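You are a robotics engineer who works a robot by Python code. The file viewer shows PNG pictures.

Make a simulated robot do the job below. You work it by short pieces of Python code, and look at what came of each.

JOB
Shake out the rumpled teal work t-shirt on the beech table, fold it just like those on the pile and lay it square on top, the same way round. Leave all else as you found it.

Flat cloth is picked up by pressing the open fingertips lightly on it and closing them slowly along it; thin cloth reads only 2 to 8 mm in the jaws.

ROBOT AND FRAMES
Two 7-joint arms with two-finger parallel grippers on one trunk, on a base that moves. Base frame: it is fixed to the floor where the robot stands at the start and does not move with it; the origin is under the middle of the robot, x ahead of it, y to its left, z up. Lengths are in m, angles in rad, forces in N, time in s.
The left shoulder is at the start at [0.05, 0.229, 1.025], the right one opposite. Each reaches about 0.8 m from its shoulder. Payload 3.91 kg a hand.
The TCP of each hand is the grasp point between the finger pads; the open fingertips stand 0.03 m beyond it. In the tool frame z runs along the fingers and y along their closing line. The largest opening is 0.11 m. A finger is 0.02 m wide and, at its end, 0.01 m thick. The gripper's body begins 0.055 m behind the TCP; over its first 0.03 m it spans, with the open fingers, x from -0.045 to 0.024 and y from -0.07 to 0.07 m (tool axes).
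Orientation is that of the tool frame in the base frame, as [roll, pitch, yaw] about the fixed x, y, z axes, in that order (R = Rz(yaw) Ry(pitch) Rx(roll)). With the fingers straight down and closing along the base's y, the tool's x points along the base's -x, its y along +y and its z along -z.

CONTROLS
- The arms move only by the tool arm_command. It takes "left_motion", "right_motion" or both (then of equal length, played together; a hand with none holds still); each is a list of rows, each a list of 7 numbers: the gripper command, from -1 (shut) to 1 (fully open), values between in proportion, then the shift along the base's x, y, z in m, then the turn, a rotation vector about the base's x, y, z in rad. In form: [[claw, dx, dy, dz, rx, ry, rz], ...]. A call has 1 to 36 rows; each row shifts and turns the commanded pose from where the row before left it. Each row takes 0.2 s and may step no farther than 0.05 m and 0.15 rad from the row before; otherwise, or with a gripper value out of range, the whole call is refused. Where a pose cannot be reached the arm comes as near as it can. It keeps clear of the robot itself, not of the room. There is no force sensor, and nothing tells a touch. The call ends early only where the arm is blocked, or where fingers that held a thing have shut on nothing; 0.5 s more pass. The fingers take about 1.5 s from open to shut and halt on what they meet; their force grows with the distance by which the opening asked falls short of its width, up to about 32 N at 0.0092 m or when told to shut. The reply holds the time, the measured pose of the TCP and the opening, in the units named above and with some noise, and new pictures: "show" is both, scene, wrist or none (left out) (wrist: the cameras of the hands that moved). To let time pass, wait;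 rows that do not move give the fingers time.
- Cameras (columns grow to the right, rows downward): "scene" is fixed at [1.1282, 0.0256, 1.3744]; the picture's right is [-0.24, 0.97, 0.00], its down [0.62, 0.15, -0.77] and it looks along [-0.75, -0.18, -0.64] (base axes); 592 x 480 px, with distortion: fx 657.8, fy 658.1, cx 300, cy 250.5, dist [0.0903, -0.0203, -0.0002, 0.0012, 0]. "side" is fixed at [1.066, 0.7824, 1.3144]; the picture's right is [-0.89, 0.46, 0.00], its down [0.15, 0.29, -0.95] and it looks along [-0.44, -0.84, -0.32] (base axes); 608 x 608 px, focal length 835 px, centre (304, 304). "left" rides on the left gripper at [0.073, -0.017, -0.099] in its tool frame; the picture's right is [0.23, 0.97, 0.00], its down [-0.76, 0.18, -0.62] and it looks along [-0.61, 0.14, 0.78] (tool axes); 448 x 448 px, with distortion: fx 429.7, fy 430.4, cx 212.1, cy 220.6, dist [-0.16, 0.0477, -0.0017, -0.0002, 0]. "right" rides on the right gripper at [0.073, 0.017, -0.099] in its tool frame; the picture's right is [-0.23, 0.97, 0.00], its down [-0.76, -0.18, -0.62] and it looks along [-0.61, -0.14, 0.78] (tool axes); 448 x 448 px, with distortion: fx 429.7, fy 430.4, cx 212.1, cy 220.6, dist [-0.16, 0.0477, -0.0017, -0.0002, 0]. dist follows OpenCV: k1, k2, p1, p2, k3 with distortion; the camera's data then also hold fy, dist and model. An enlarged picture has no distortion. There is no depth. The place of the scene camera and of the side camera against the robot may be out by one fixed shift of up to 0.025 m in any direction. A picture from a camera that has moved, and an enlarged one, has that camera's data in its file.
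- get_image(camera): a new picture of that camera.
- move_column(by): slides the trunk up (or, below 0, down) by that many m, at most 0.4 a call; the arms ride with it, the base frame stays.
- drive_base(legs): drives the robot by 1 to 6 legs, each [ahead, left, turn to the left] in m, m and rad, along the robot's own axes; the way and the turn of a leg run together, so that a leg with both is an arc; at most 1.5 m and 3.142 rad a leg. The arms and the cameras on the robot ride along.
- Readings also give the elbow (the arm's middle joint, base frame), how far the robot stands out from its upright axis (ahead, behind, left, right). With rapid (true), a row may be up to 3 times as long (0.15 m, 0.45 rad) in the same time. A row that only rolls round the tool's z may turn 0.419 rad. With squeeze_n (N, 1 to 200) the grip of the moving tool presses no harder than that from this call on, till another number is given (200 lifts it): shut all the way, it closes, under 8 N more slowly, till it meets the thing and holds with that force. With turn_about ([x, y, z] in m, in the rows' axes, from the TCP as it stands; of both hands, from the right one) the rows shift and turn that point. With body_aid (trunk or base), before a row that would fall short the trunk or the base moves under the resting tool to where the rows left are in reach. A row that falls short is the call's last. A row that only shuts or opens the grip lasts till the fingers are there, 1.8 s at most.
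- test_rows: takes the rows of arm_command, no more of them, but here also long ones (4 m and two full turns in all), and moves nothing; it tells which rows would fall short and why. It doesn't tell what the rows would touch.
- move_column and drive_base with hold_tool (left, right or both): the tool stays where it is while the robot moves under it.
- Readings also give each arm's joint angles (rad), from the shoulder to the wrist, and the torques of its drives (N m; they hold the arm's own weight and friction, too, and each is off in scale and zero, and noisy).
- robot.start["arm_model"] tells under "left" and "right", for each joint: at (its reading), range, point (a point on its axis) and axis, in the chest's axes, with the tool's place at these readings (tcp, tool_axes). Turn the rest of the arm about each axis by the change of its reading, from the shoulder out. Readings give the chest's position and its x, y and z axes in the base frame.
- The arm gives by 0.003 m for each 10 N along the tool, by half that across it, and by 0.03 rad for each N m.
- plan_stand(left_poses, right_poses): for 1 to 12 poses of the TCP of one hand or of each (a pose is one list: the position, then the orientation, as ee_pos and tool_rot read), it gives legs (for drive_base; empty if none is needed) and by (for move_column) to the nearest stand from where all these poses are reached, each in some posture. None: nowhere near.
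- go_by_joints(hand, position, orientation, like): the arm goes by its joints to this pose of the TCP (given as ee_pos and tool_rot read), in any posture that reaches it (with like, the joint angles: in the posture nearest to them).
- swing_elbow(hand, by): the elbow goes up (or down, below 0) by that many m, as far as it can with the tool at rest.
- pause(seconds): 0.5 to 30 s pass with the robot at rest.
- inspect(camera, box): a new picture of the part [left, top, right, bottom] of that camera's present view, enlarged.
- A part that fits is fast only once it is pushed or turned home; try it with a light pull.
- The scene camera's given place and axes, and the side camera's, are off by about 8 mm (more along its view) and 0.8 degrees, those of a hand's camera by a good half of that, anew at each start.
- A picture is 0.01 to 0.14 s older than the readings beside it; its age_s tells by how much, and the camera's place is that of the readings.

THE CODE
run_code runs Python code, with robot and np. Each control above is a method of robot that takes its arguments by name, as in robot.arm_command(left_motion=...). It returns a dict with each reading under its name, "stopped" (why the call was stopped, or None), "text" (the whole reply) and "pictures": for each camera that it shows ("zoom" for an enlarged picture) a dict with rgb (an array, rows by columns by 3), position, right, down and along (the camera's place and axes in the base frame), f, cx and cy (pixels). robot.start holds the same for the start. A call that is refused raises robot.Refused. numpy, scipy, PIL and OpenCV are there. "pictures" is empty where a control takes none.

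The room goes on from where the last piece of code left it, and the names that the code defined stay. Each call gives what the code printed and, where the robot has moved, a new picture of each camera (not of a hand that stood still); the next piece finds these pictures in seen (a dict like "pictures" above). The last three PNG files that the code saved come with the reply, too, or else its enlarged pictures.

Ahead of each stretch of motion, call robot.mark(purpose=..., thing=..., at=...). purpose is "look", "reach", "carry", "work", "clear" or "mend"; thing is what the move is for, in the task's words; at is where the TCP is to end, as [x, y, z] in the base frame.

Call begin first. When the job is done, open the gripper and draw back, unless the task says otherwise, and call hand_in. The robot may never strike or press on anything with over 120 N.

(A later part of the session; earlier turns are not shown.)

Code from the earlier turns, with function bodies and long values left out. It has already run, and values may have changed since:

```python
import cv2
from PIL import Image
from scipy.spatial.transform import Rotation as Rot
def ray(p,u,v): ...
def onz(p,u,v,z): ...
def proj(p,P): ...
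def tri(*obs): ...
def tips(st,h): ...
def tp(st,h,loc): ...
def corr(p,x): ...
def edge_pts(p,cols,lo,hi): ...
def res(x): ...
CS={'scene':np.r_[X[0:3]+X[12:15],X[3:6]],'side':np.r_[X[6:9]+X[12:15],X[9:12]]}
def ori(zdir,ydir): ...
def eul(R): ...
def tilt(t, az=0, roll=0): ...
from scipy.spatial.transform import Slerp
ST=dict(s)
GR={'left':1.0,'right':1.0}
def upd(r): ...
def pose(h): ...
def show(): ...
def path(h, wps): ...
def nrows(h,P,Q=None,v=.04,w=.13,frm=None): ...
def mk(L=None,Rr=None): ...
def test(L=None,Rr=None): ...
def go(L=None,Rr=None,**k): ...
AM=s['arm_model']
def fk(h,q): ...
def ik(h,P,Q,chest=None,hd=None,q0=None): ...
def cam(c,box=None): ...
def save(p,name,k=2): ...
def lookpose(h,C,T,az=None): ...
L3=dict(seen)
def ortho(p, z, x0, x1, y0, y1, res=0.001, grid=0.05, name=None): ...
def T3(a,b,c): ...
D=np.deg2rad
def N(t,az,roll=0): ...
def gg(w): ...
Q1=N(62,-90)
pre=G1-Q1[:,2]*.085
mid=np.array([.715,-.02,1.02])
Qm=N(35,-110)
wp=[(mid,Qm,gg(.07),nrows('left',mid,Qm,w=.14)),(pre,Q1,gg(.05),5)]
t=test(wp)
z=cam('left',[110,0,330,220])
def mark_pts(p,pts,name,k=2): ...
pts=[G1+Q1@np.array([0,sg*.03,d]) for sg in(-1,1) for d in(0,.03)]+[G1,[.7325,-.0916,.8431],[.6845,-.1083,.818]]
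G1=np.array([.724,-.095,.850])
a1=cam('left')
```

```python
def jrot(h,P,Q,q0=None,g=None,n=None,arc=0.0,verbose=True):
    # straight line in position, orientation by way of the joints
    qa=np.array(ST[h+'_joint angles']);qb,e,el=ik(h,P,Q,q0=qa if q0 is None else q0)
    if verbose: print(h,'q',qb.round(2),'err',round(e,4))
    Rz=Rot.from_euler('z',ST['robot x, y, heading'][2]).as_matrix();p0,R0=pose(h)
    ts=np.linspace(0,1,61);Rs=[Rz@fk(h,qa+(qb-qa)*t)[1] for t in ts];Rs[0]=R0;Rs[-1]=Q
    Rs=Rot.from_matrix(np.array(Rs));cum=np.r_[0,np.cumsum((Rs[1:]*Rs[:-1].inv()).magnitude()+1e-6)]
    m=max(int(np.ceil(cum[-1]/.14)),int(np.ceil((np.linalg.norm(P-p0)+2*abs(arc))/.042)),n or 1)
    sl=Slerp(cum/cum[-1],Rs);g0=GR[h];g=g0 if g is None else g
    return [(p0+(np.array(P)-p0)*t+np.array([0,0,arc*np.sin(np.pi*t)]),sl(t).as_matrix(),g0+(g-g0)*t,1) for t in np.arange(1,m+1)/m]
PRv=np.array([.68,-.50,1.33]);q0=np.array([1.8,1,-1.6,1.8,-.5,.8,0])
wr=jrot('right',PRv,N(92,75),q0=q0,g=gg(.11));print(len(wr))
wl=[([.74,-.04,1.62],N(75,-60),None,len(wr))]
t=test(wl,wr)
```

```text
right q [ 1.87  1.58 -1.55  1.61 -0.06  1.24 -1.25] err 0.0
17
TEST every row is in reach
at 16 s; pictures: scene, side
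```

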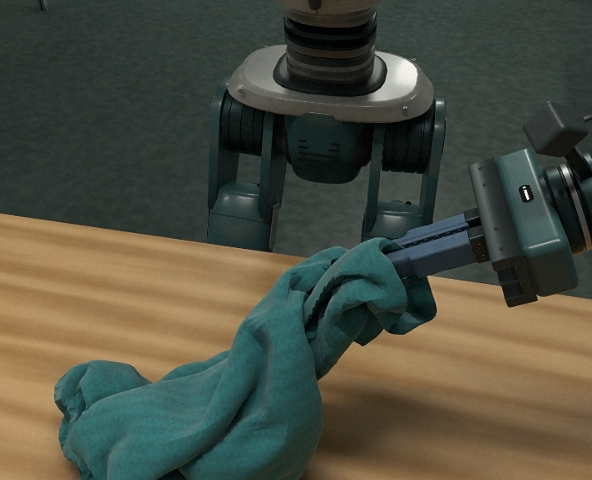

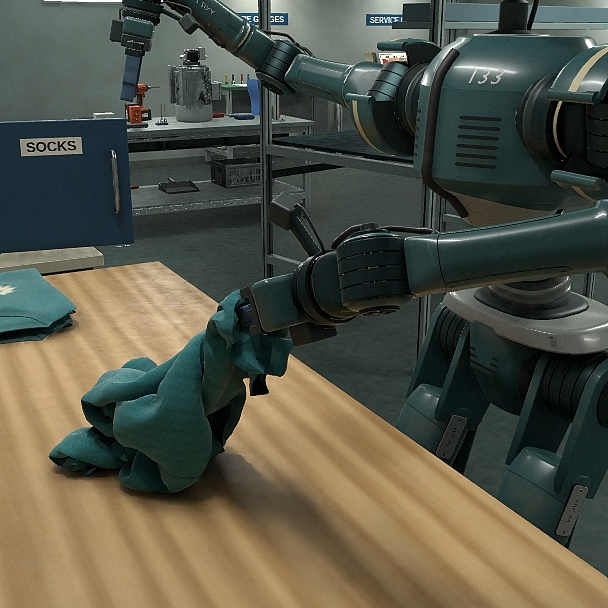

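```python
robot.mark(purpose='work',thing='teal work t-shirt',at=[.74,-.04,1.62])
go(wl,wr);show()
```

```text
left [0.7392, -0.0402, 1.6195] [-3.114, -1.314, -1.074] gap 0.0034 q [2.456, 0.489, -1.529, 0.909, -0.646, 1.143, -0.335] elb [0.4722, 0.217, 1.4441]
right [0.68, -0.4997, 1.3304] [0.065, -1.534, -1.893] gap 0.11 q [2.004, 1.564, -1.691, 1.6, -0.056, 1.244, -1.257] elb [0.3459, -0.6841, 1.2308]
t 20.0 base [0.2579, -0.1465, 0.042] chest [0.256, -0.1478, 1.2239] stopped None
at 20 s; pictures: scene, right, left, side
```

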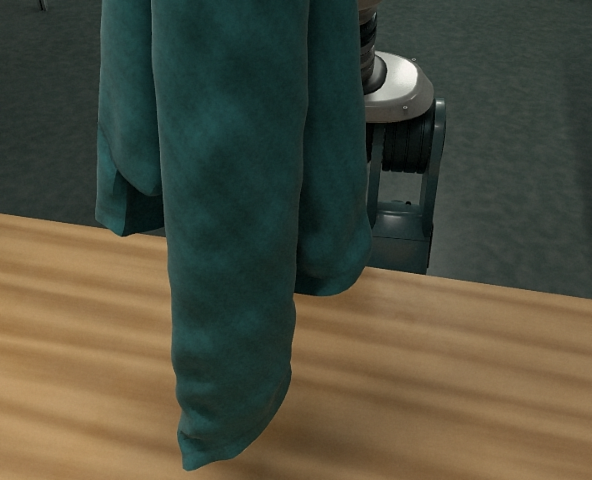

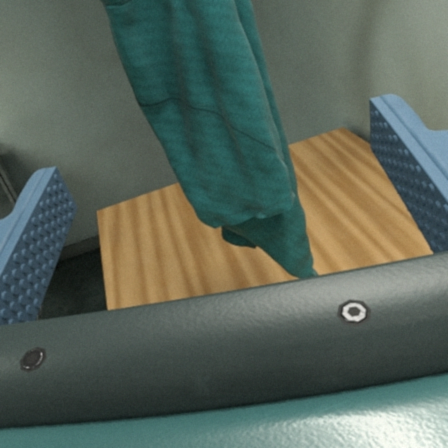

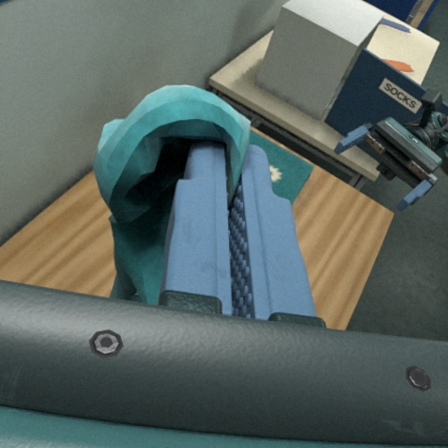

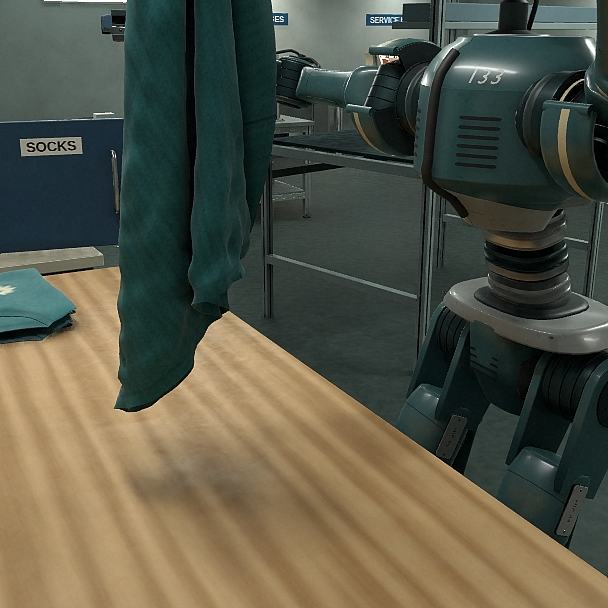

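```python
L4={k:(corr(v,CS[k]) if k in CS else v) for k,v in seen.items()}
k1=cam('right',[70,0,350,280]);k2=cam('side',[60,0,360,420]);k3=cam('scene',[70,0,390,320])
save(k1,'h1');save(k2,'h2',1.6);save(k3,'h3',1.6)
```

```text
at 24 s; pictures: h1.png, h2.png, h3.png
```

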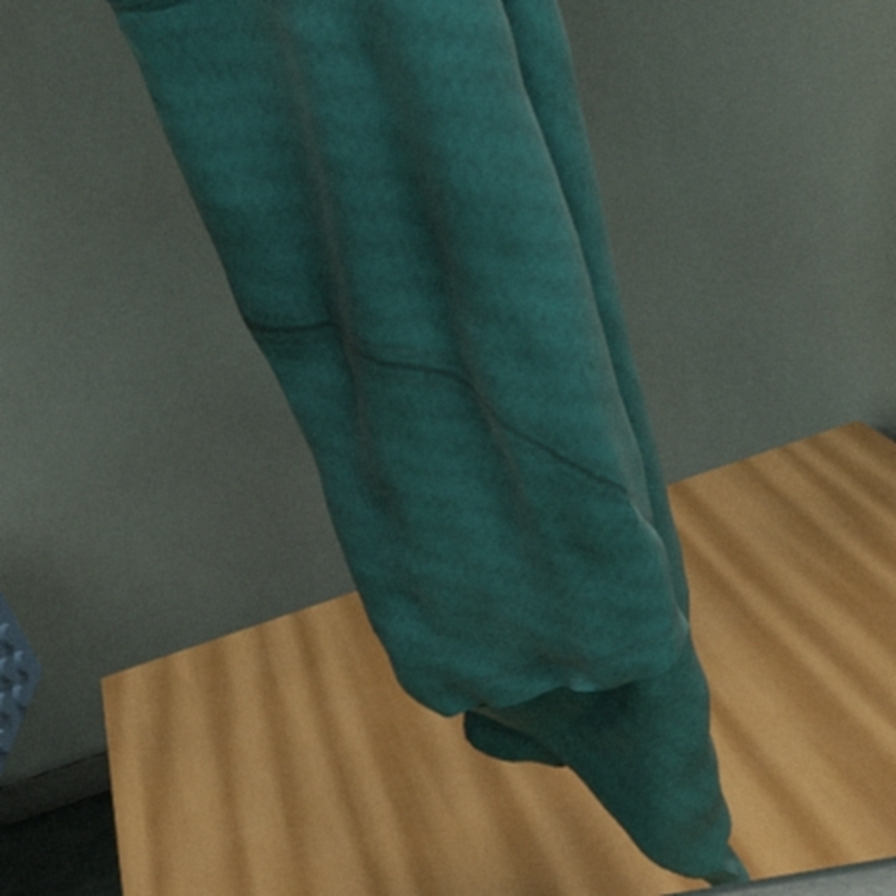

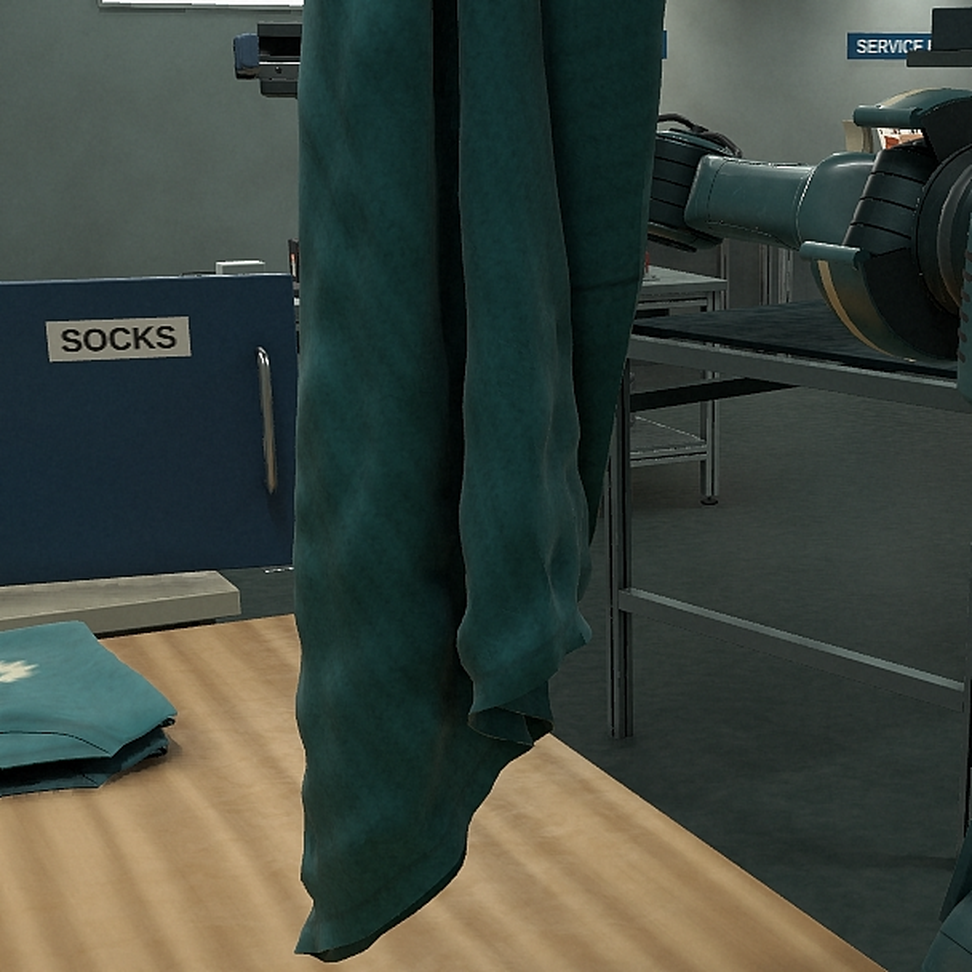

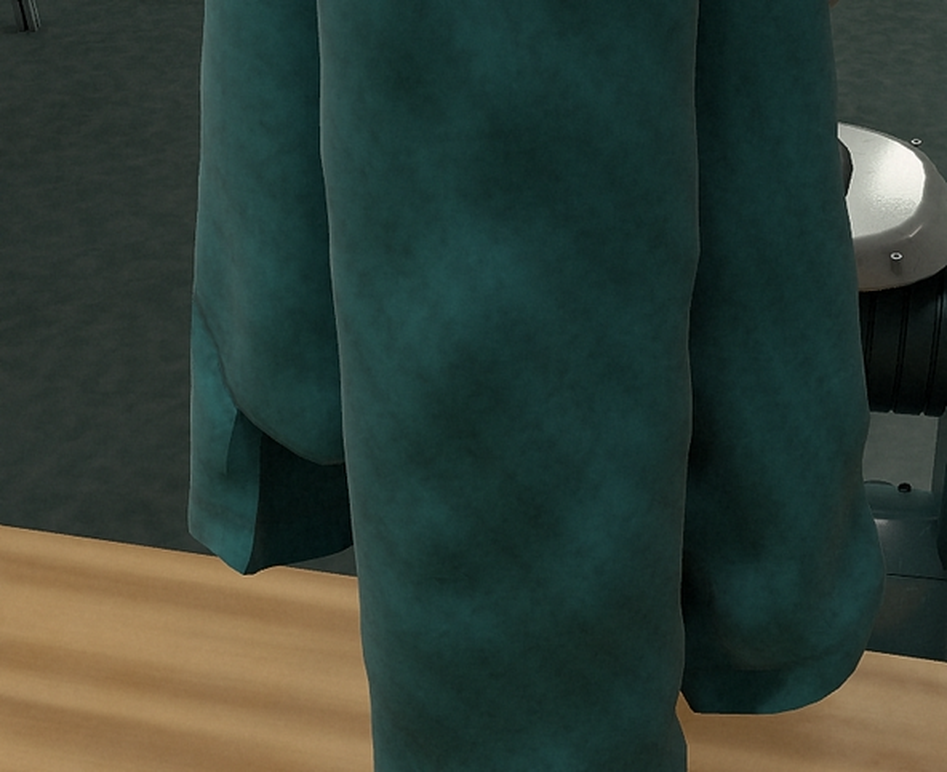

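```python
k1=cam('right',[70,0,350,280]);k2=cam('side',[200,0,320,240]);save(k1,'h1');save(k2,'h2',1.6)
print('shoulder',tri((k1,248/2,325/2),(L4['side'],269,121)))
print('armpit',tri((k1,650/2,530/2),(k3,240/1.6,410/1.6)))
print('seam2',tri((k1,560/2,460/2),(k3,195/1.6,295/1.6)))
print('cuffA',tri((k1,590/2,690/2),(k3,248/1.6,573/1.6)))
print('hemlow',tri((L4['side'],116,409),(L4['scene'],184,469)))
print('cufftop',tri((k1,448/2,714/2),(L4['side'],247,270)))
```

```text
shoulder (array([ 0.6803, -0.0638,  1.2332]), [0.0015, 0.0015])
armpit (array([ 0.8039, -0.1598,  1.1389]), [0.0009, 0.0009])
seam2 (array([ 0.7824, -0.1674,  1.1729]), [0.0131, 0.0131])
cuffA (array([ 0.7756, -0.1715,  1.0707]), [0.0126, 0.0126])
hemlow (array([ 0.8585, -0.1306,  0.8942]), [0.0021, 0.0021])
cufftop (array([ 0.7022, -0.1072,  1.0515]), [0.0088, 0.0088])
at 24 s; pictures: h1.png, h2.png
```

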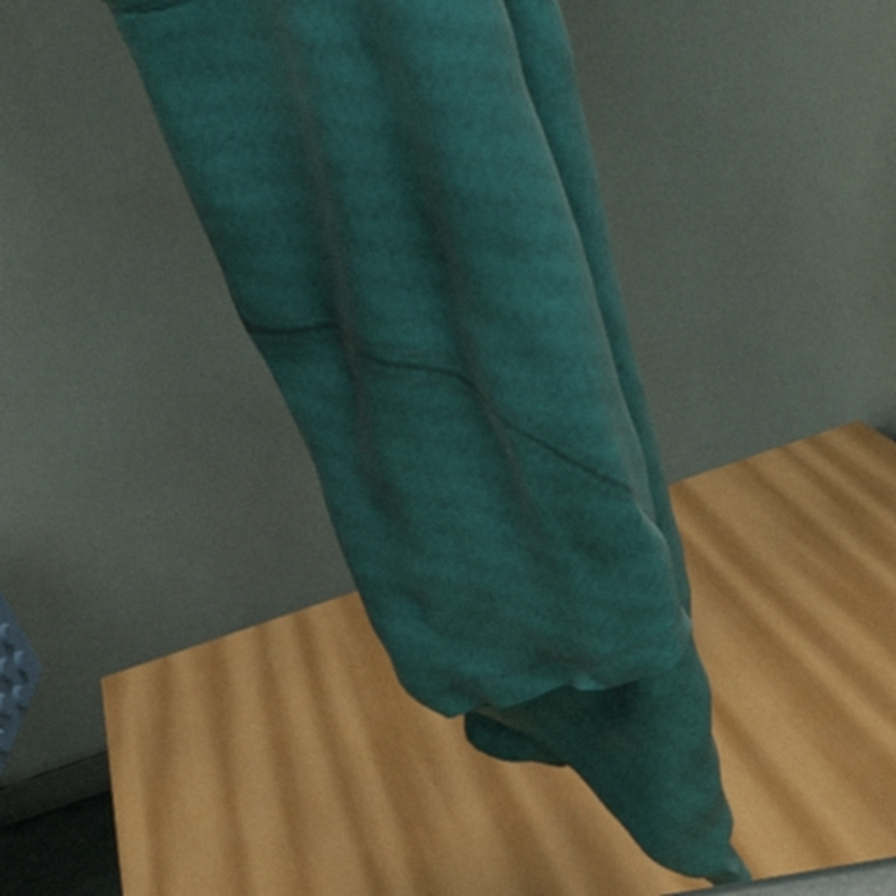

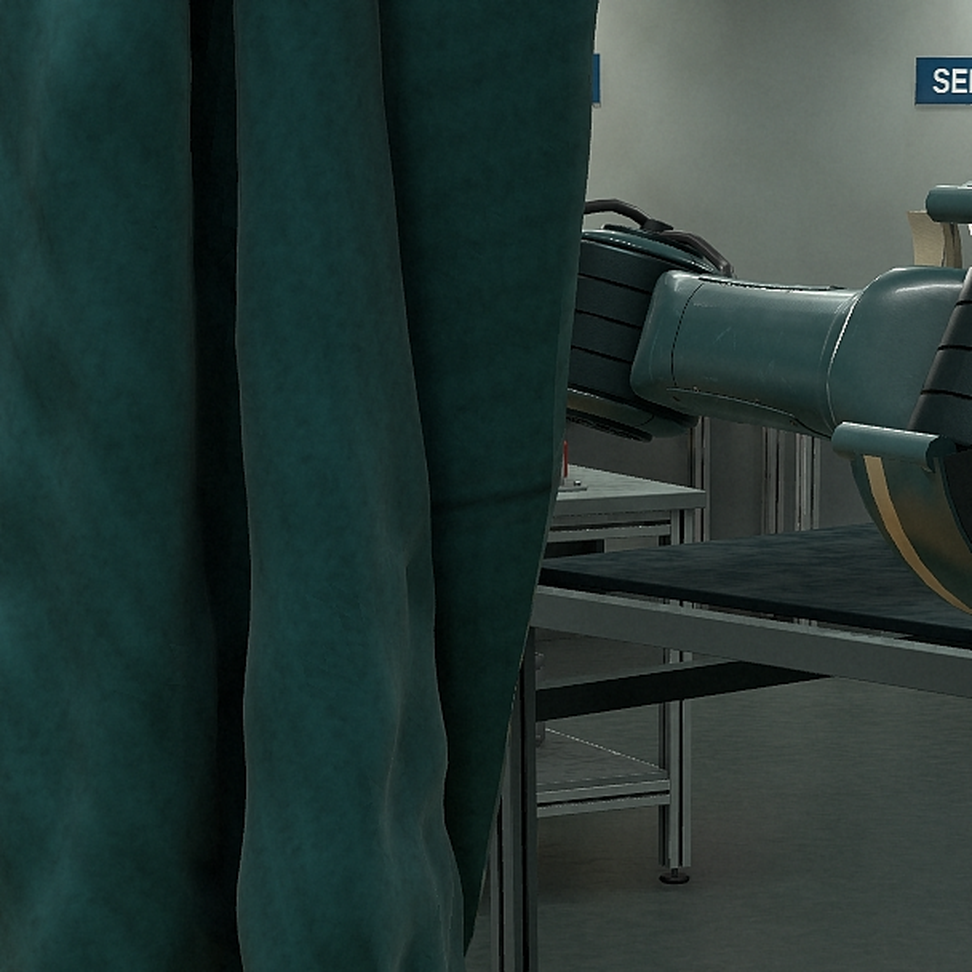

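```python
PL=np.array([.80,-.05,1.59]);QL=N(75,5)
PR=np.array([.685,-.20,1.215]);QR=N(88,30)
n=14
wl=[(PL,QL,None,10),(None,None,None,4)];wr=[([.66,-.33,1.27],N(90,52),gg(.08),7),(PR,QR,gg(.06),7)]
t=test(wl,wr)
if 'short' not in t['text']:
    robot.mark(purpose='reach',thing='teal work t-shirt',at=[.80,-.12,1.21])
    go(wl,wr);show()
```

```text
TEST right hand would fall short: row 10, 11, 12, 13, 14 (row 10: joint 4 at its end (1 is at the shoulder); short by 0.014 m and 0.035 rad; the last pose is in reach with the trunk moved by -0.05 m; with body_aid the robot looks for a place from which the rows are in reach)
at 24 s; pictures: scene, side
```

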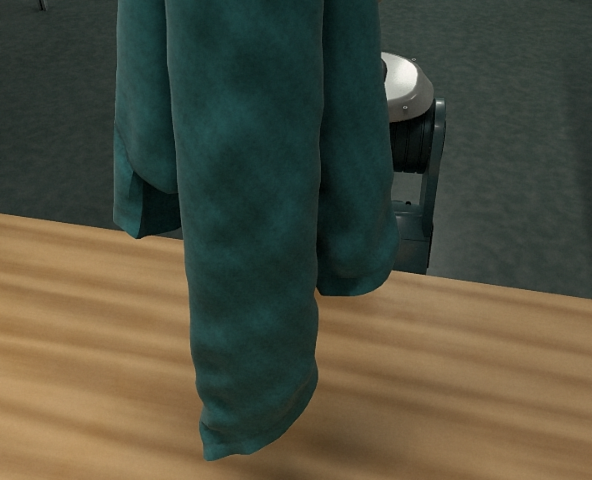

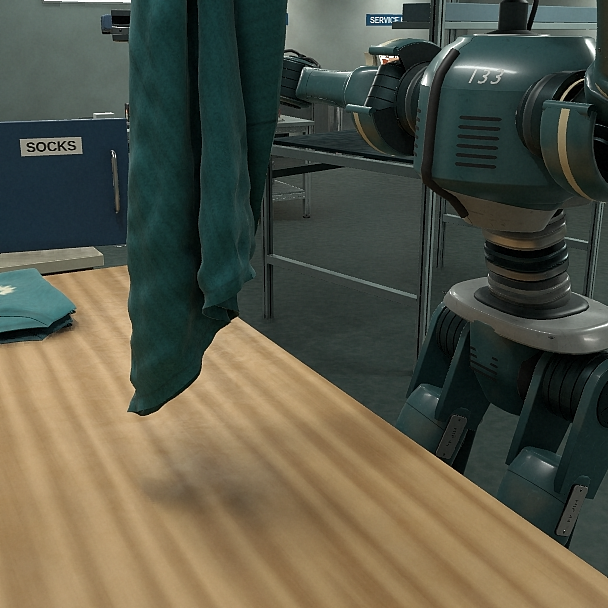

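```python
PL=np.array([.83,-.02,1.58]);QL=N(78,5)
PR=np.array([.72,-.17,1.205]);QR=N(88,30)
wl=[(PL,QL,None,10),(None,None,None,4)];wr=[([.69,-.33,1.27],N(90,52),gg(.08),7),(PR,QR,gg(.06),7)]
t=test(wl,wr)
if 'short' not in t['text']:
    robot.mark(purpose='reach',thing='teal work t-shirt',at=[.83,-.09,1.2])
    go(wl,wr);show()
```

```text
TEST right hand would fall short: row 14 (row 14: joint 5 at its end (1 is at the shoulder); short by 0.025 m and 0.052 rad; another posture of the arm reaches the last pose; with body_aid the robot looks for a place from which the rows are in reach)
at 24 s; pictures: scene, side
```

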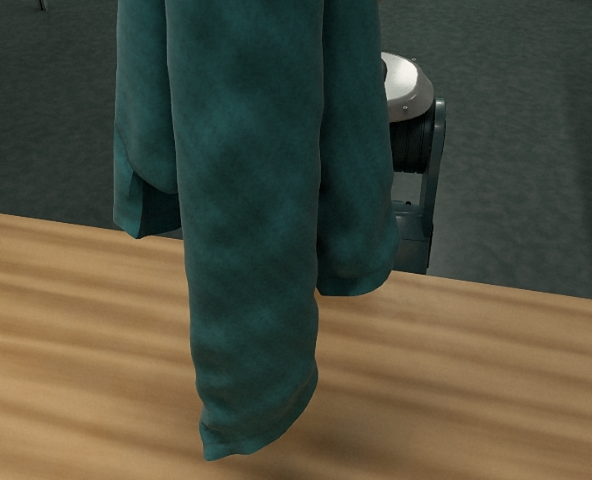

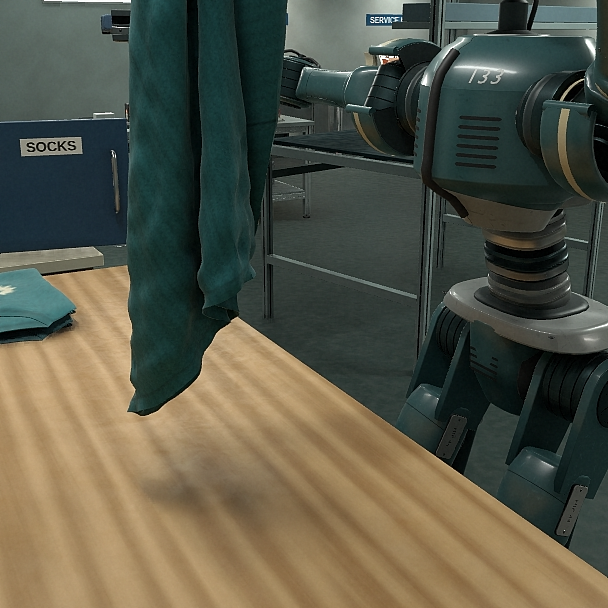

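```python
QR=N(65,33);PR=np.array([.83,-.085,1.19])-QR[:,2]*.13;print(PR)
wl=[(PL,QL,None,10),(None,None,None,4)];wr=[([.69,-.33,1.29],N(72,55),gg(.08),7),(PR,QR,gg(.06),7)]
t=test(wl,wr)
if 'short' not in t['text']:
    robot.mark(purpose='reach',thing='teal work t-shirt',at=[.83,-.085,1.19])
    go(wl,wr);show()
```

```text
[ 0.7312 -0.1492  1.2449]
TEST every row is in reach
left [0.8314, -0.0192, 1.5807] [3.094, -1.361, 0.138] gap 0.0034 q [2.683, 0.236, -2.065, 1.103, -1.593, 1.016, 0.969] elb [0.4398, 0.1432, 1.4929]
right [0.7309, -0.149, 1.2453] [-3.137, -1.134, 0.569] gap 0.0599 q [2.115, 0.649, -1.775, 2.173, -2.253, 0.923, 1.391] elb [0.5431, -0.5391, 1.354]
t 27.5 base [0.2579, -0.1465, 0.042] chest [0.2563, -0.1475, 1.2237] stopped None
at 28 s; pictures: scene, right, left, side
```

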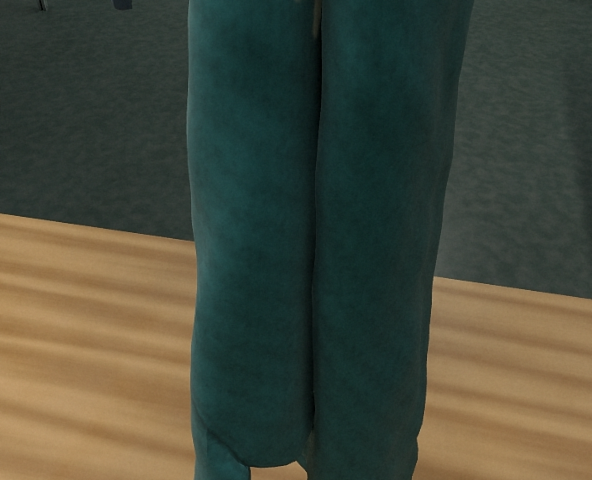

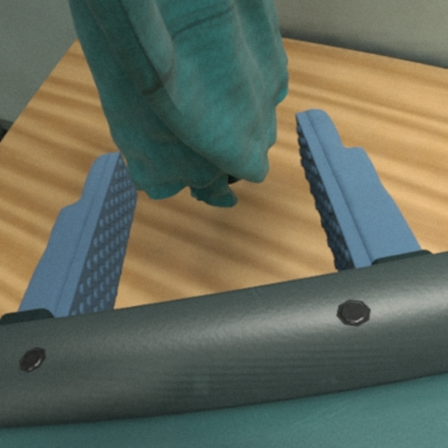

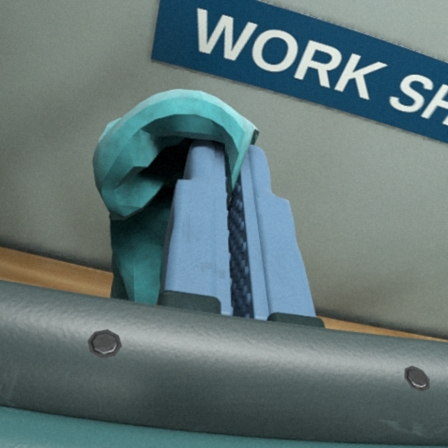

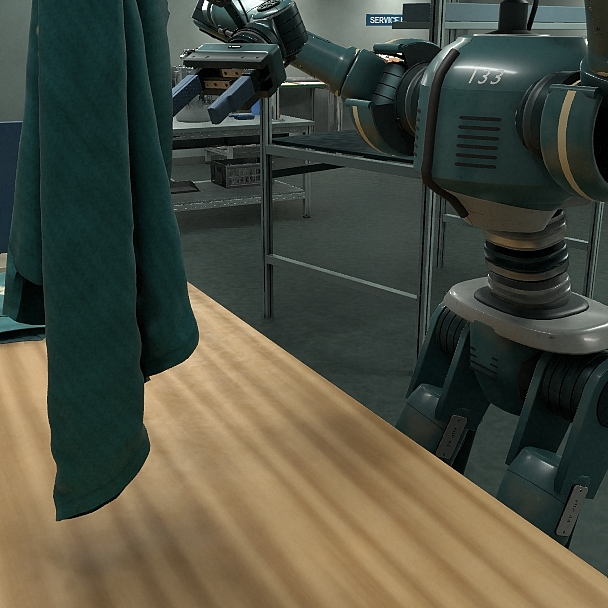

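```python
import time
ims=[]
for i in range(6):
    r=robot.get_image(camera='right');ims.append(r['pictures']['right']['rgb'][:260,40:330]);print(r.get('t'),end=' ')
Image.fromarray(np.vstack([np.hstack(ims[:3]),np.hstack(ims[3:])])).save('h3.png')
k1=cam('right',[60,0,300,240]);k2=cam('side',[0,0,240,330]);save(k1,'h1');save(k2,'h2',1.6)
```

```text
None None None None None None
at 30 s; pictures: h3.png, h1.png, h2.png
```

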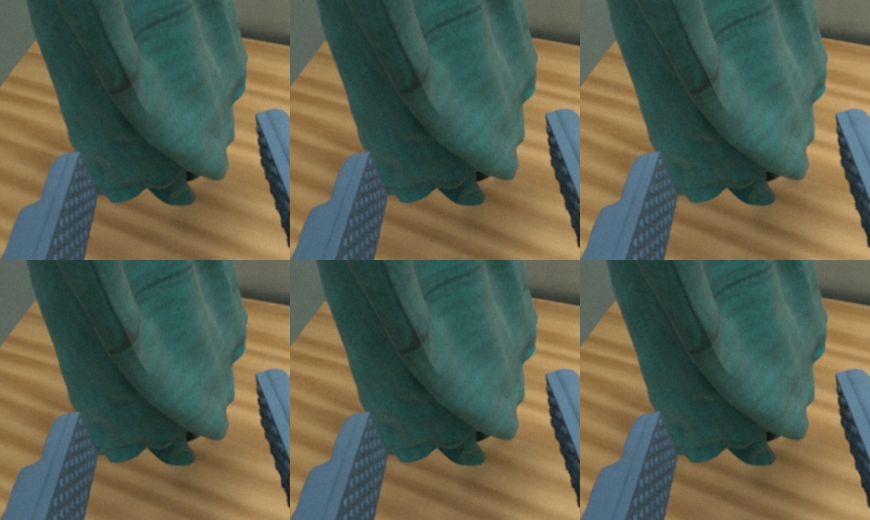

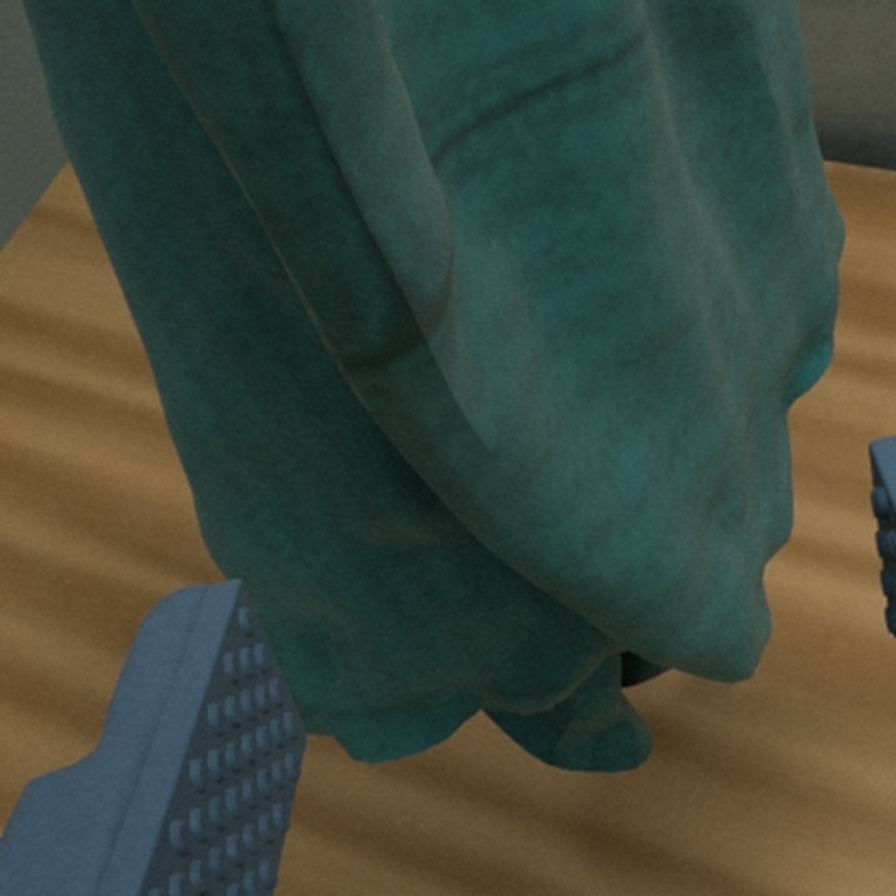

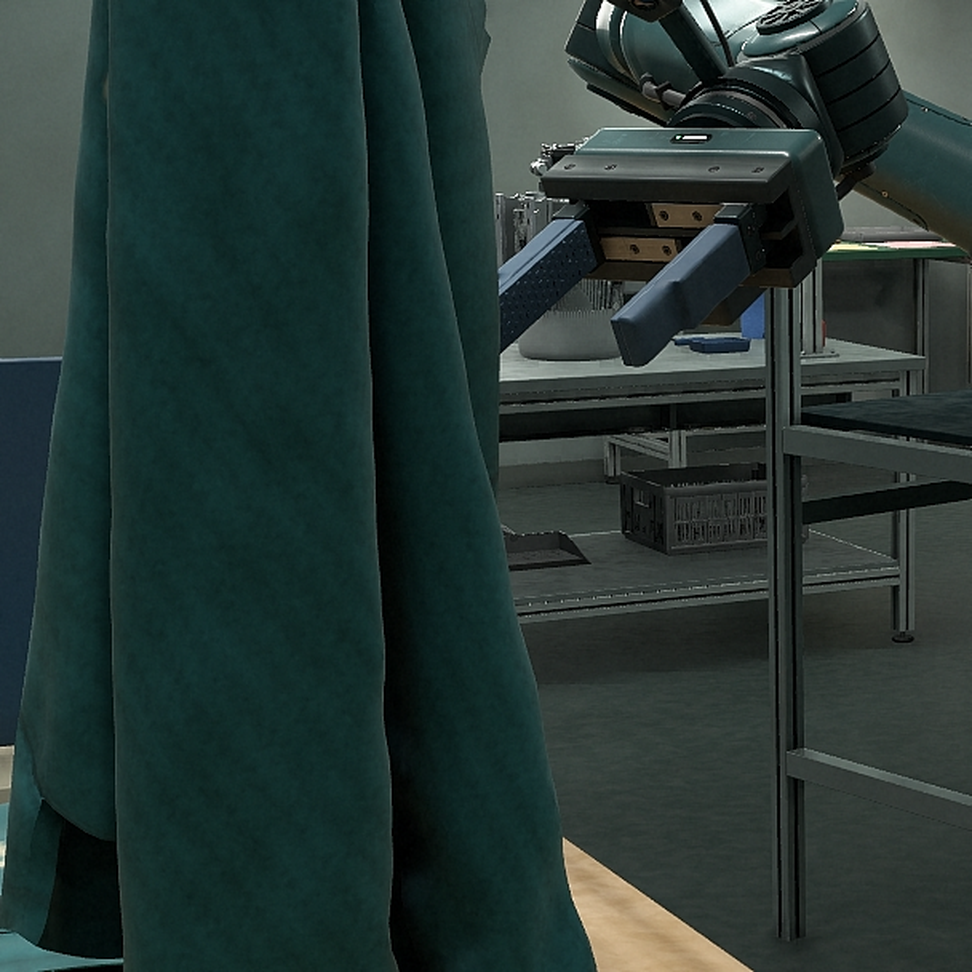

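```python
for nm,(u,v) in dict(edge=(340,362),ridge=(420,335),r2=(450,270),mid=(520,100)).items():
    for z in(1.18,1.195,1.21):
        X=onz(k1,u/2,v/2,z);print(nm,X,proj(k2,X)[0]*1.6)
p,R=pose('right');print(R)
```

```text
edge [ 0.8101 -0.05    1.18  ] [475.8401 530.0582]
edge [ 0.7998 -0.0626  1.195 ] [490.8856 480.0024]
edge [ 0.7895 -0.0751  1.21  ] [505.5825 431.107 ]
ridge [ 0.8188 -0.0603  1.18  ] [443.0057 527.3996]
ridge [ 0.8078 -0.0719  1.195 ] [461.1537 477.8606]
ridge [ 0.7967 -0.0836  1.21  ] [478.9007 429.4165]
r2 [ 0.8324 -0.0583  1.18  ] [406.878  531.3209]
r2 [ 0.8202 -0.0701  1.195 ] [428.6948 481.0115]
r2 [ 0.8079 -0.0819  1.21  ] [449.994  431.8956]
mid [ 0.8702 -0.0512  1.18  ] [303.7461 543.3766]
mid [ 0.8547 -0.0637  1.195 ] [336.3884 490.6664]
mid [ 0.8392 -0.0761  1.21  ] [368.0948 439.4676]
[[ 0.3564  0.5423  0.7609]
 [ 0.2279 -0.8402  0.4921]
 [ 0.9061 -0.0019 -0.423 ]]
at 30 s; pictures: none, as the robot has not moved
```

```python
G2=np.array([.808,-.068,1.199]);Q2=N(63,29)
wr=[(G2-Q2[:,2]*.06,Q2,gg(.052),2),(G2,Q2,None,3)]
t=test(None,wr)
if 'short' not in t['text']:
    go(None,wr);show()
```

```text
TEST every row is in reach
left [0.8313, -0.0195, 1.5808] [3.096, -1.363, 0.136] gap 0.0034 q [2.683, 0.234, -2.065, 1.103, -1.593, 1.016, 0.969] elb [0.4398, 0.1432, 1.4929]
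right [0.8083, -0.0679, 1.1984] [3.133, -1.1, 0.513] gap 0.0521 q [1.955, 0.305, -1.812, 1.77, -2.344, 0.911, 1.426] elb [0.5981, -0.4399, 1.3321]
t 31.6 base [0.2579, -0.1465, 0.042] chest [0.2562, -0.1476, 1.2236] stopped None
at 32 s; pictures: scene, right, side
```

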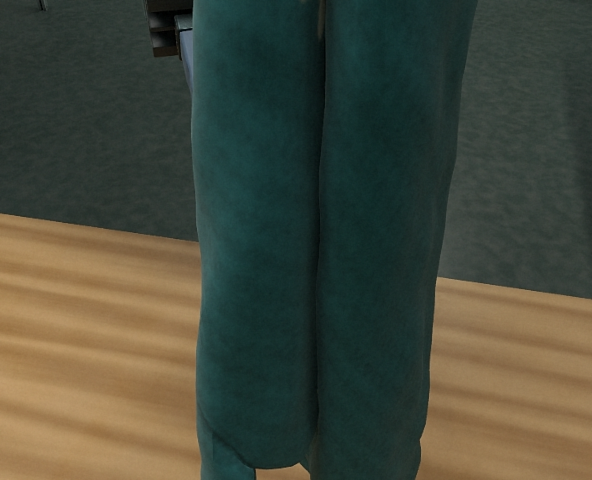

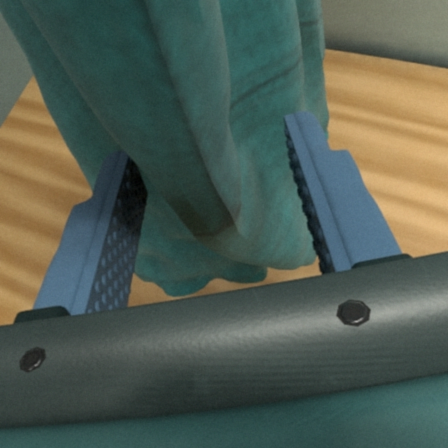

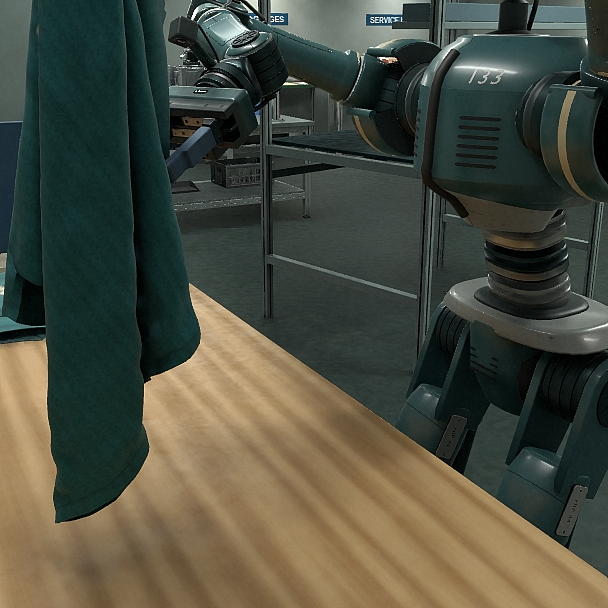

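```python
go(None,[(None,None,-1,1)]);show()
def H(al,tau,rho=0):
    a=np.array([np.cos(D(al)),np.sin(D(al)),0]);return Rot.from_rotvec(-a*D(tau)).as_matrix()@N(rho,al)
print(H(0,45)[:,2])
def track(h,poses,base,cz,q0,steps=4,verbose=True):
    q=np.array(q0,float);out=[];prev=None
    for P,Q in poses:
        P=np.array(P,float)
        if prev is None: seq=[(P,Q)]
        else:
            sl=Slerp([0,1],Rot.from_matrix([prev[1],Q]));seq=[(prev[0]+(P-prev[0])*t,sl(t).as_matrix()) for t in np.arange(1,steps+1)/steps]
        em=0
        for p_,q_ in seq:
            q,e,el=ik(h,p_,q_,chest=[base[0],base[1],cz],hd=base[2],q0=q);em=max(em,e)
        prev=(P,Q);out.append(q)
        if verbose: print(' ',h,P,q.round(2),'err %.3f'%em,'elb',el.round(2))
    return q
def ride(P,Q,b0,b1,dz=0):
    Rz=Rot.from_euler('z',b1[2]-b0[2]).as_matrix();return Rz@(np.array(P)-[b0[0],b0[1],0])+[b1[0],b1[1],dz],Rz@Q
b0=ST['robot x, y, heading'];b1=[.26,-.17,D(-48)]
for h,x in(('left',.95),('right',.575)):
    p,R=ride(*pose(h),b0,b1)
    rho=20 if h=='left' else 10
    q=track(h,[(p,R),([x,-.46,1.45],H(2,65,rho)),([x,-.40,1.38],H(2,60,rho)),([x,-.12,1.12],H(2,45,rho))],b1,1.224,ST[h+'_joint angles'])
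    q=track(h,[([x,-.12,1.12],H(2,45,rho)),([x,.17,.86],H(2,45,rho))],[.26,.13,b1[2]],1.224,q)
```

```text
left [0.8313, -0.0194, 1.5808] [3.096, -1.362, 0.138] gap 0.0034 q [2.683, 0.236, -2.065, 1.103, -1.592, 1.016, 0.969] elb [0.4398, 0.1432, 1.4929]
right [0.8084, -0.0681, 1.1986] [3.133, -1.1, 0.513] gap 0.0031 q [1.955, 0.307, -1.812, 1.772, -2.344, 0.911, 1.426] elb [0.5981, -0.4399, 1.3321]
t 33.7 base [0.2579, -0.1465, 0.042] chest [0.2563, -0.1476, 1.2236] stopped None
[ 0.     -0.7071 -0.7071]
  left [ 0.7234 -0.5308  1.5808] [ 2.68  0.23 -2.06  1.1  -1.59  1.02  0.97] err 0.000 elb [ 0.6  -0.13  1.49]
  left [ 0.95 -0.46  1.45] [ 2.28  0.67 -1.87  0.87 -1.1   0.88  1.27] err 0.000 elb [ 0.73 -0.08  1.38]
  left [ 0.95 -0.4   1.38] [ 2.33  0.93 -1.96  1.24 -1.21  0.85  1.35] err 0.000 elb [ 0.74 -0.01  1.36]
  left [ 0.95 -0.12  1.12] [ 2.31  1.87 -2.03  1.75 -1.46  1.05  0.89] err 0.000 elb [0.65 0.18 1.17]
  left [ 0.95 -0.12  1.12] [ 1.92  0.99 -2.01  1.45 -1.6   0.63  1.56] err 0.000 elb [0.77 0.28 1.28]
  left [0.95 0.17 0.86] [ 0.91  1.5  -1.7   1.45  0.2   0.22 -0.67] err 0.000 elb [0.71 0.43 1.2 ]
  right [ 0.6713 -0.5442  1.1986] [ 1.96  0.32 -1.81  1.79 -2.35  0.92  1.43] err 0.000 elb [ 0.25 -0.62  1.33]
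  right [ 0.575 -0.46   1.45 ] [ 2.62 -0.14 -1.72  1.25 -1.64  1.87  0.13] err 0.000 elb [ 0.27 -0.43  1.49]
  right [ 0.575 -0.4    1.38 ] [ 2.58 -0.23 -1.65  1.37 -1.53  1.92  0.39] err 0.000 elb [ 0.3  -0.42  1.48]
  right [ 0.575 -0.12   1.12 ] [ 2.69 -0.38 -1.57  1.81 -1.12  1.16  1.08] err 0.141 elb [ 0.3  -0.36  1.48]
  right [ 0.575 -0.12   1.12 ] [ 2.52 -0.38 -2.11  1.75 -1.32  1.23  0.91] err 0.000 elb [ 0.34 -0.1   1.45]
  right [0.575 0.17  0.86 ] [ 0.71 -0.38 -1.84  1.55 -2.84  1.86  0.88] err 0.115 elb [ 0.34 -0.1   1.01]
at 34 s; pictures: scene, right, side
```

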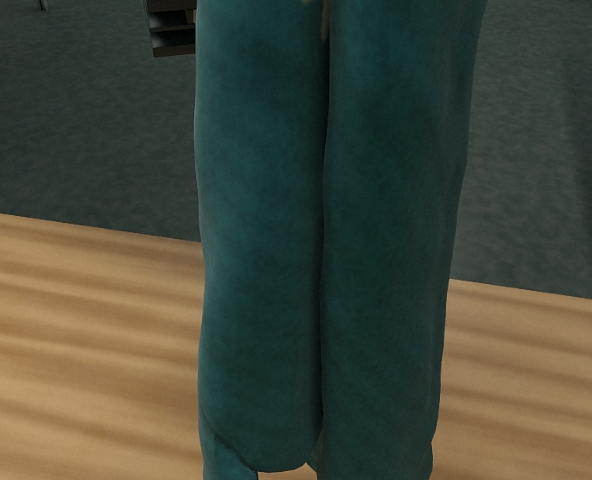

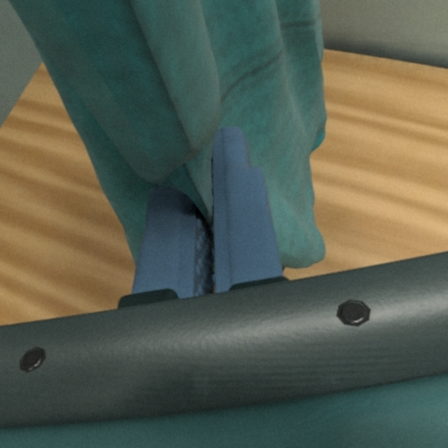

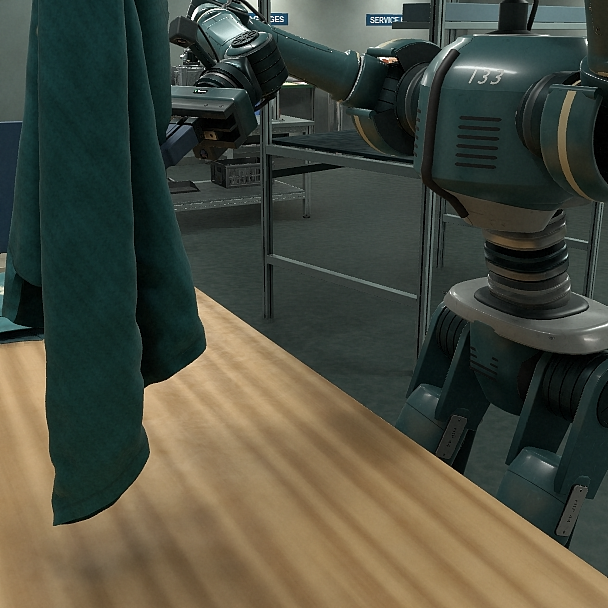

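```python
def rod(a,t):
    K=np.array([[0,-a[2],a[1]],[a[2],0,-a[0]],[-a[1],a[0],0]]);return np.eye(3)+np.sin(t)*K+(1-np.cos(t))*K@K
MM={h:dict(ax=np.array([np.array(a)/np.linalg.norm(a) for a in AM[h]['axis']]),pt=np.array(AM[h]['point']),at=np.array(AM[h]['at']),rg=np.array(AM[h]['range']),tcp=np.array(AM[h]['tcp']),T=np.array(AM[h]['tool_axes']).T) for h in AM}
def rodb(a,t):
    K=np.array([[0,-a[2],a[1]],[a[2],0,-a[0]],[-a[1],a[0],0]]);return np.eye(3)+np.sin(t)[:,None,None]*K+(1-np.cos(t))[:,None,None]*(K@K)
def fkb(h,q):
    m=MM[h];n=len(q);R=np.tile(np.eye(3),(n,1,1));t=np.zeros((n,3));pts=[];axs=[]
    for i in range(7):
        p=m['pt'][i];pts.append(R@p+t);axs.append(R@m['ax'][i]);Ri=rodb(m['ax'][i],q[:,i]-m['at'][i])
        t=np.einsum('nij,nj->ni',R,p-Ri@p)+t;R=R@Ri
    return R@m['tcp']+t,R@m['T'],np.stack(pts,1),np.stack(axs,1)
def ikb(h,P,Q,q0,it=60):
    # batch, chest frame
    m=MM[h];q=np.array(np.broadcast_to(q0,(len(P),7)),float);lo=m['rg'][:,0]+.06;hi=m['rg'][:,1]-.06;lo=lo.copy();lo[3]=.3
    for k in range(it):
        p,R,pts,axs=fkb(h,q);e=np.c_[P-p,.2*Rot.from_matrix(Q@R.transpose(0,2,1)).as_rotvec()]
        J=np.concatenate([np.cross(axs,p[:,None]-pts),.2*axs],2).transpose(0,2,1)
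        for _ in range(2):
            dq=np.einsum('nji,nj->ni',J,np.linalg.solve(J@J.transpose(0,2,1)+4e-4*np.eye(6),e[...,None])[...,0])
            blk=((q<=lo+1e-6)&(dq<0))|((q>=hi-1e-6)&(dq>0));J=J*~blk[:,None,:]
        dq*=np.minimum(1,.25/np.abs(dq).max(1).clip(1e-9))[:,None];q=np.clip(q+dq,lo,hi)
    p,R,pts,axs=fkb(h,q);e=np.linalg.norm(np.c_[P-p,.2*Rot.from_matrix(Q@R.transpose(0,2,1)).as_rotvec()],axis=1)
    # clearance from chest
    w=np.linspace(0,1,5)[None,:,None];S=np.concatenate([pts[:,3:4]*(1-w)+pts[:,5:6]*w,pts[:,5:6]*(1-w)+p[:,None]*w],1)
    d=np.linalg.norm(S-np.clip(S,[0,-.06,-.6],[.02,.06,.03]),axis=2).min(1)-.135-.055
    return q,e,d,pts[:,3]
QN={'left':np.array([1.7,.7,-1.6,1.5,-1.2,1.,0.]),'right':np.array([1.7,.7,-1.6,1.5,-1.2,1.,0.])}
def reach(h,Ps,Qs,base,cz,q0=None):
    Rz=Rot.from_euler('z',base[2]).as_matrix();P=(np.array(Ps,float)-[base[0],base[1],cz])@Rz;Q=Rz.T@np.array(Qs)
    q,e,d,el=ikb(h,P,Q,QN[h] if q0 is None else q0);return q,e,d,el@Rz.T+[base[0],base[1],cz]
ys=np.arange(-.5,.31,.05);print(ys.round(2))
for hd,bx in((0,.3),(-15,.29),(-30,.28),(-45,.265)):
  print('heading',hd)
  for h,x,opts in(('left',.95,((45,30),(30,45))),('right',.575,((45,0),(20,10),(0,20)))):
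    for tau,rho in opts:
      o=''
      for z in(1.43,1.13,.85):
        q,e,d,el=reach(h,[[x,y,z] for y in ys],[H(2,tau,rho)]*len(ys),[bx,0,D(hd)],1.224)
        o+=' '+''.join('#' if (a<.003 and b>0) else('c' if a<.003 else '.') for a,b in zip(e,d))
      print('  %5s %2d %2d'%(h,tau,rho),o)
```

```text
[-0.5  -0.45 -0.4  -0.35 -0.3  -0.25 -0.2  -0.15 -0.1  -0.05 -0.    0.05
  0.1   0.15  0.2   0.25  0.3 ]
heading 0
   left 45 30  ..........######. ......########### ........#########
   left 30 45  .........######## ......########### ........#########
  right 45  0  ................. #....######...... ###########......
  right 20 10  ................. ##.....######.... #############....
  right  0 20  ......########... ###......#####... ##############...
heading -15
   left 45 30  .......########## ....############# ......###########
   left 30 45  .......########## .....############ ......###..######
  right 45  0  ................. ##########....... ##########.......
  right 20 10  ##########....... ############..... ############.....
  right  0 20  #############.... #############.... ###########c#....
heading -30
   left 45 30  .....############ ...############## ....#############
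   left 30 45  .....############ ...############## .....###...######
  right 45  0  ######........... ########......... ########.........
  right 20 10  ##########....... ##########....... ###########......
  right  0 20  ############..... ############..... ##########cc.....
heading -45
   left 45 30  ....############. .################ ...##############
   left 30 45  ....############# ..############### ...####....##..##
  right 45  0  ######........... #######.......... #######..........
  right 20 10  ########......... #########........ #########........
  right  0 20  .##########...... ##########....... ##########c......
at 34 s; pictures: none, as the robot has not moved
```

```python
kz=cam('side',[390,260,608,560]);save(kz,'h2',1.5)
sc3=corr(L3['scene'],CS['scene'])
Image.fromarray(sc3['rgb'][30:280,195:460]).resize((1060,1000),Image.LANCZOS).save('h3.png')
print({k:v for k,v in kz.items() if k!='rgb'},kz['rgb'].shape)
```

```text
{'position': array([1.0633, 0.7821, 1.3321]), 'right': array([-0.8938,  0.4485,  0.0008]), 'down': array([ 0.1417,  0.2841, -0.9483]), 'along': array([-0.4256, -0.8474, -0.3174]), 'f': 1692.7, 'cx': -8.1, 'cy': 89.2, 'age_s': 0.071} (608, 608, 3)
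at 35 s; pictures: h2.png, h3.png
```

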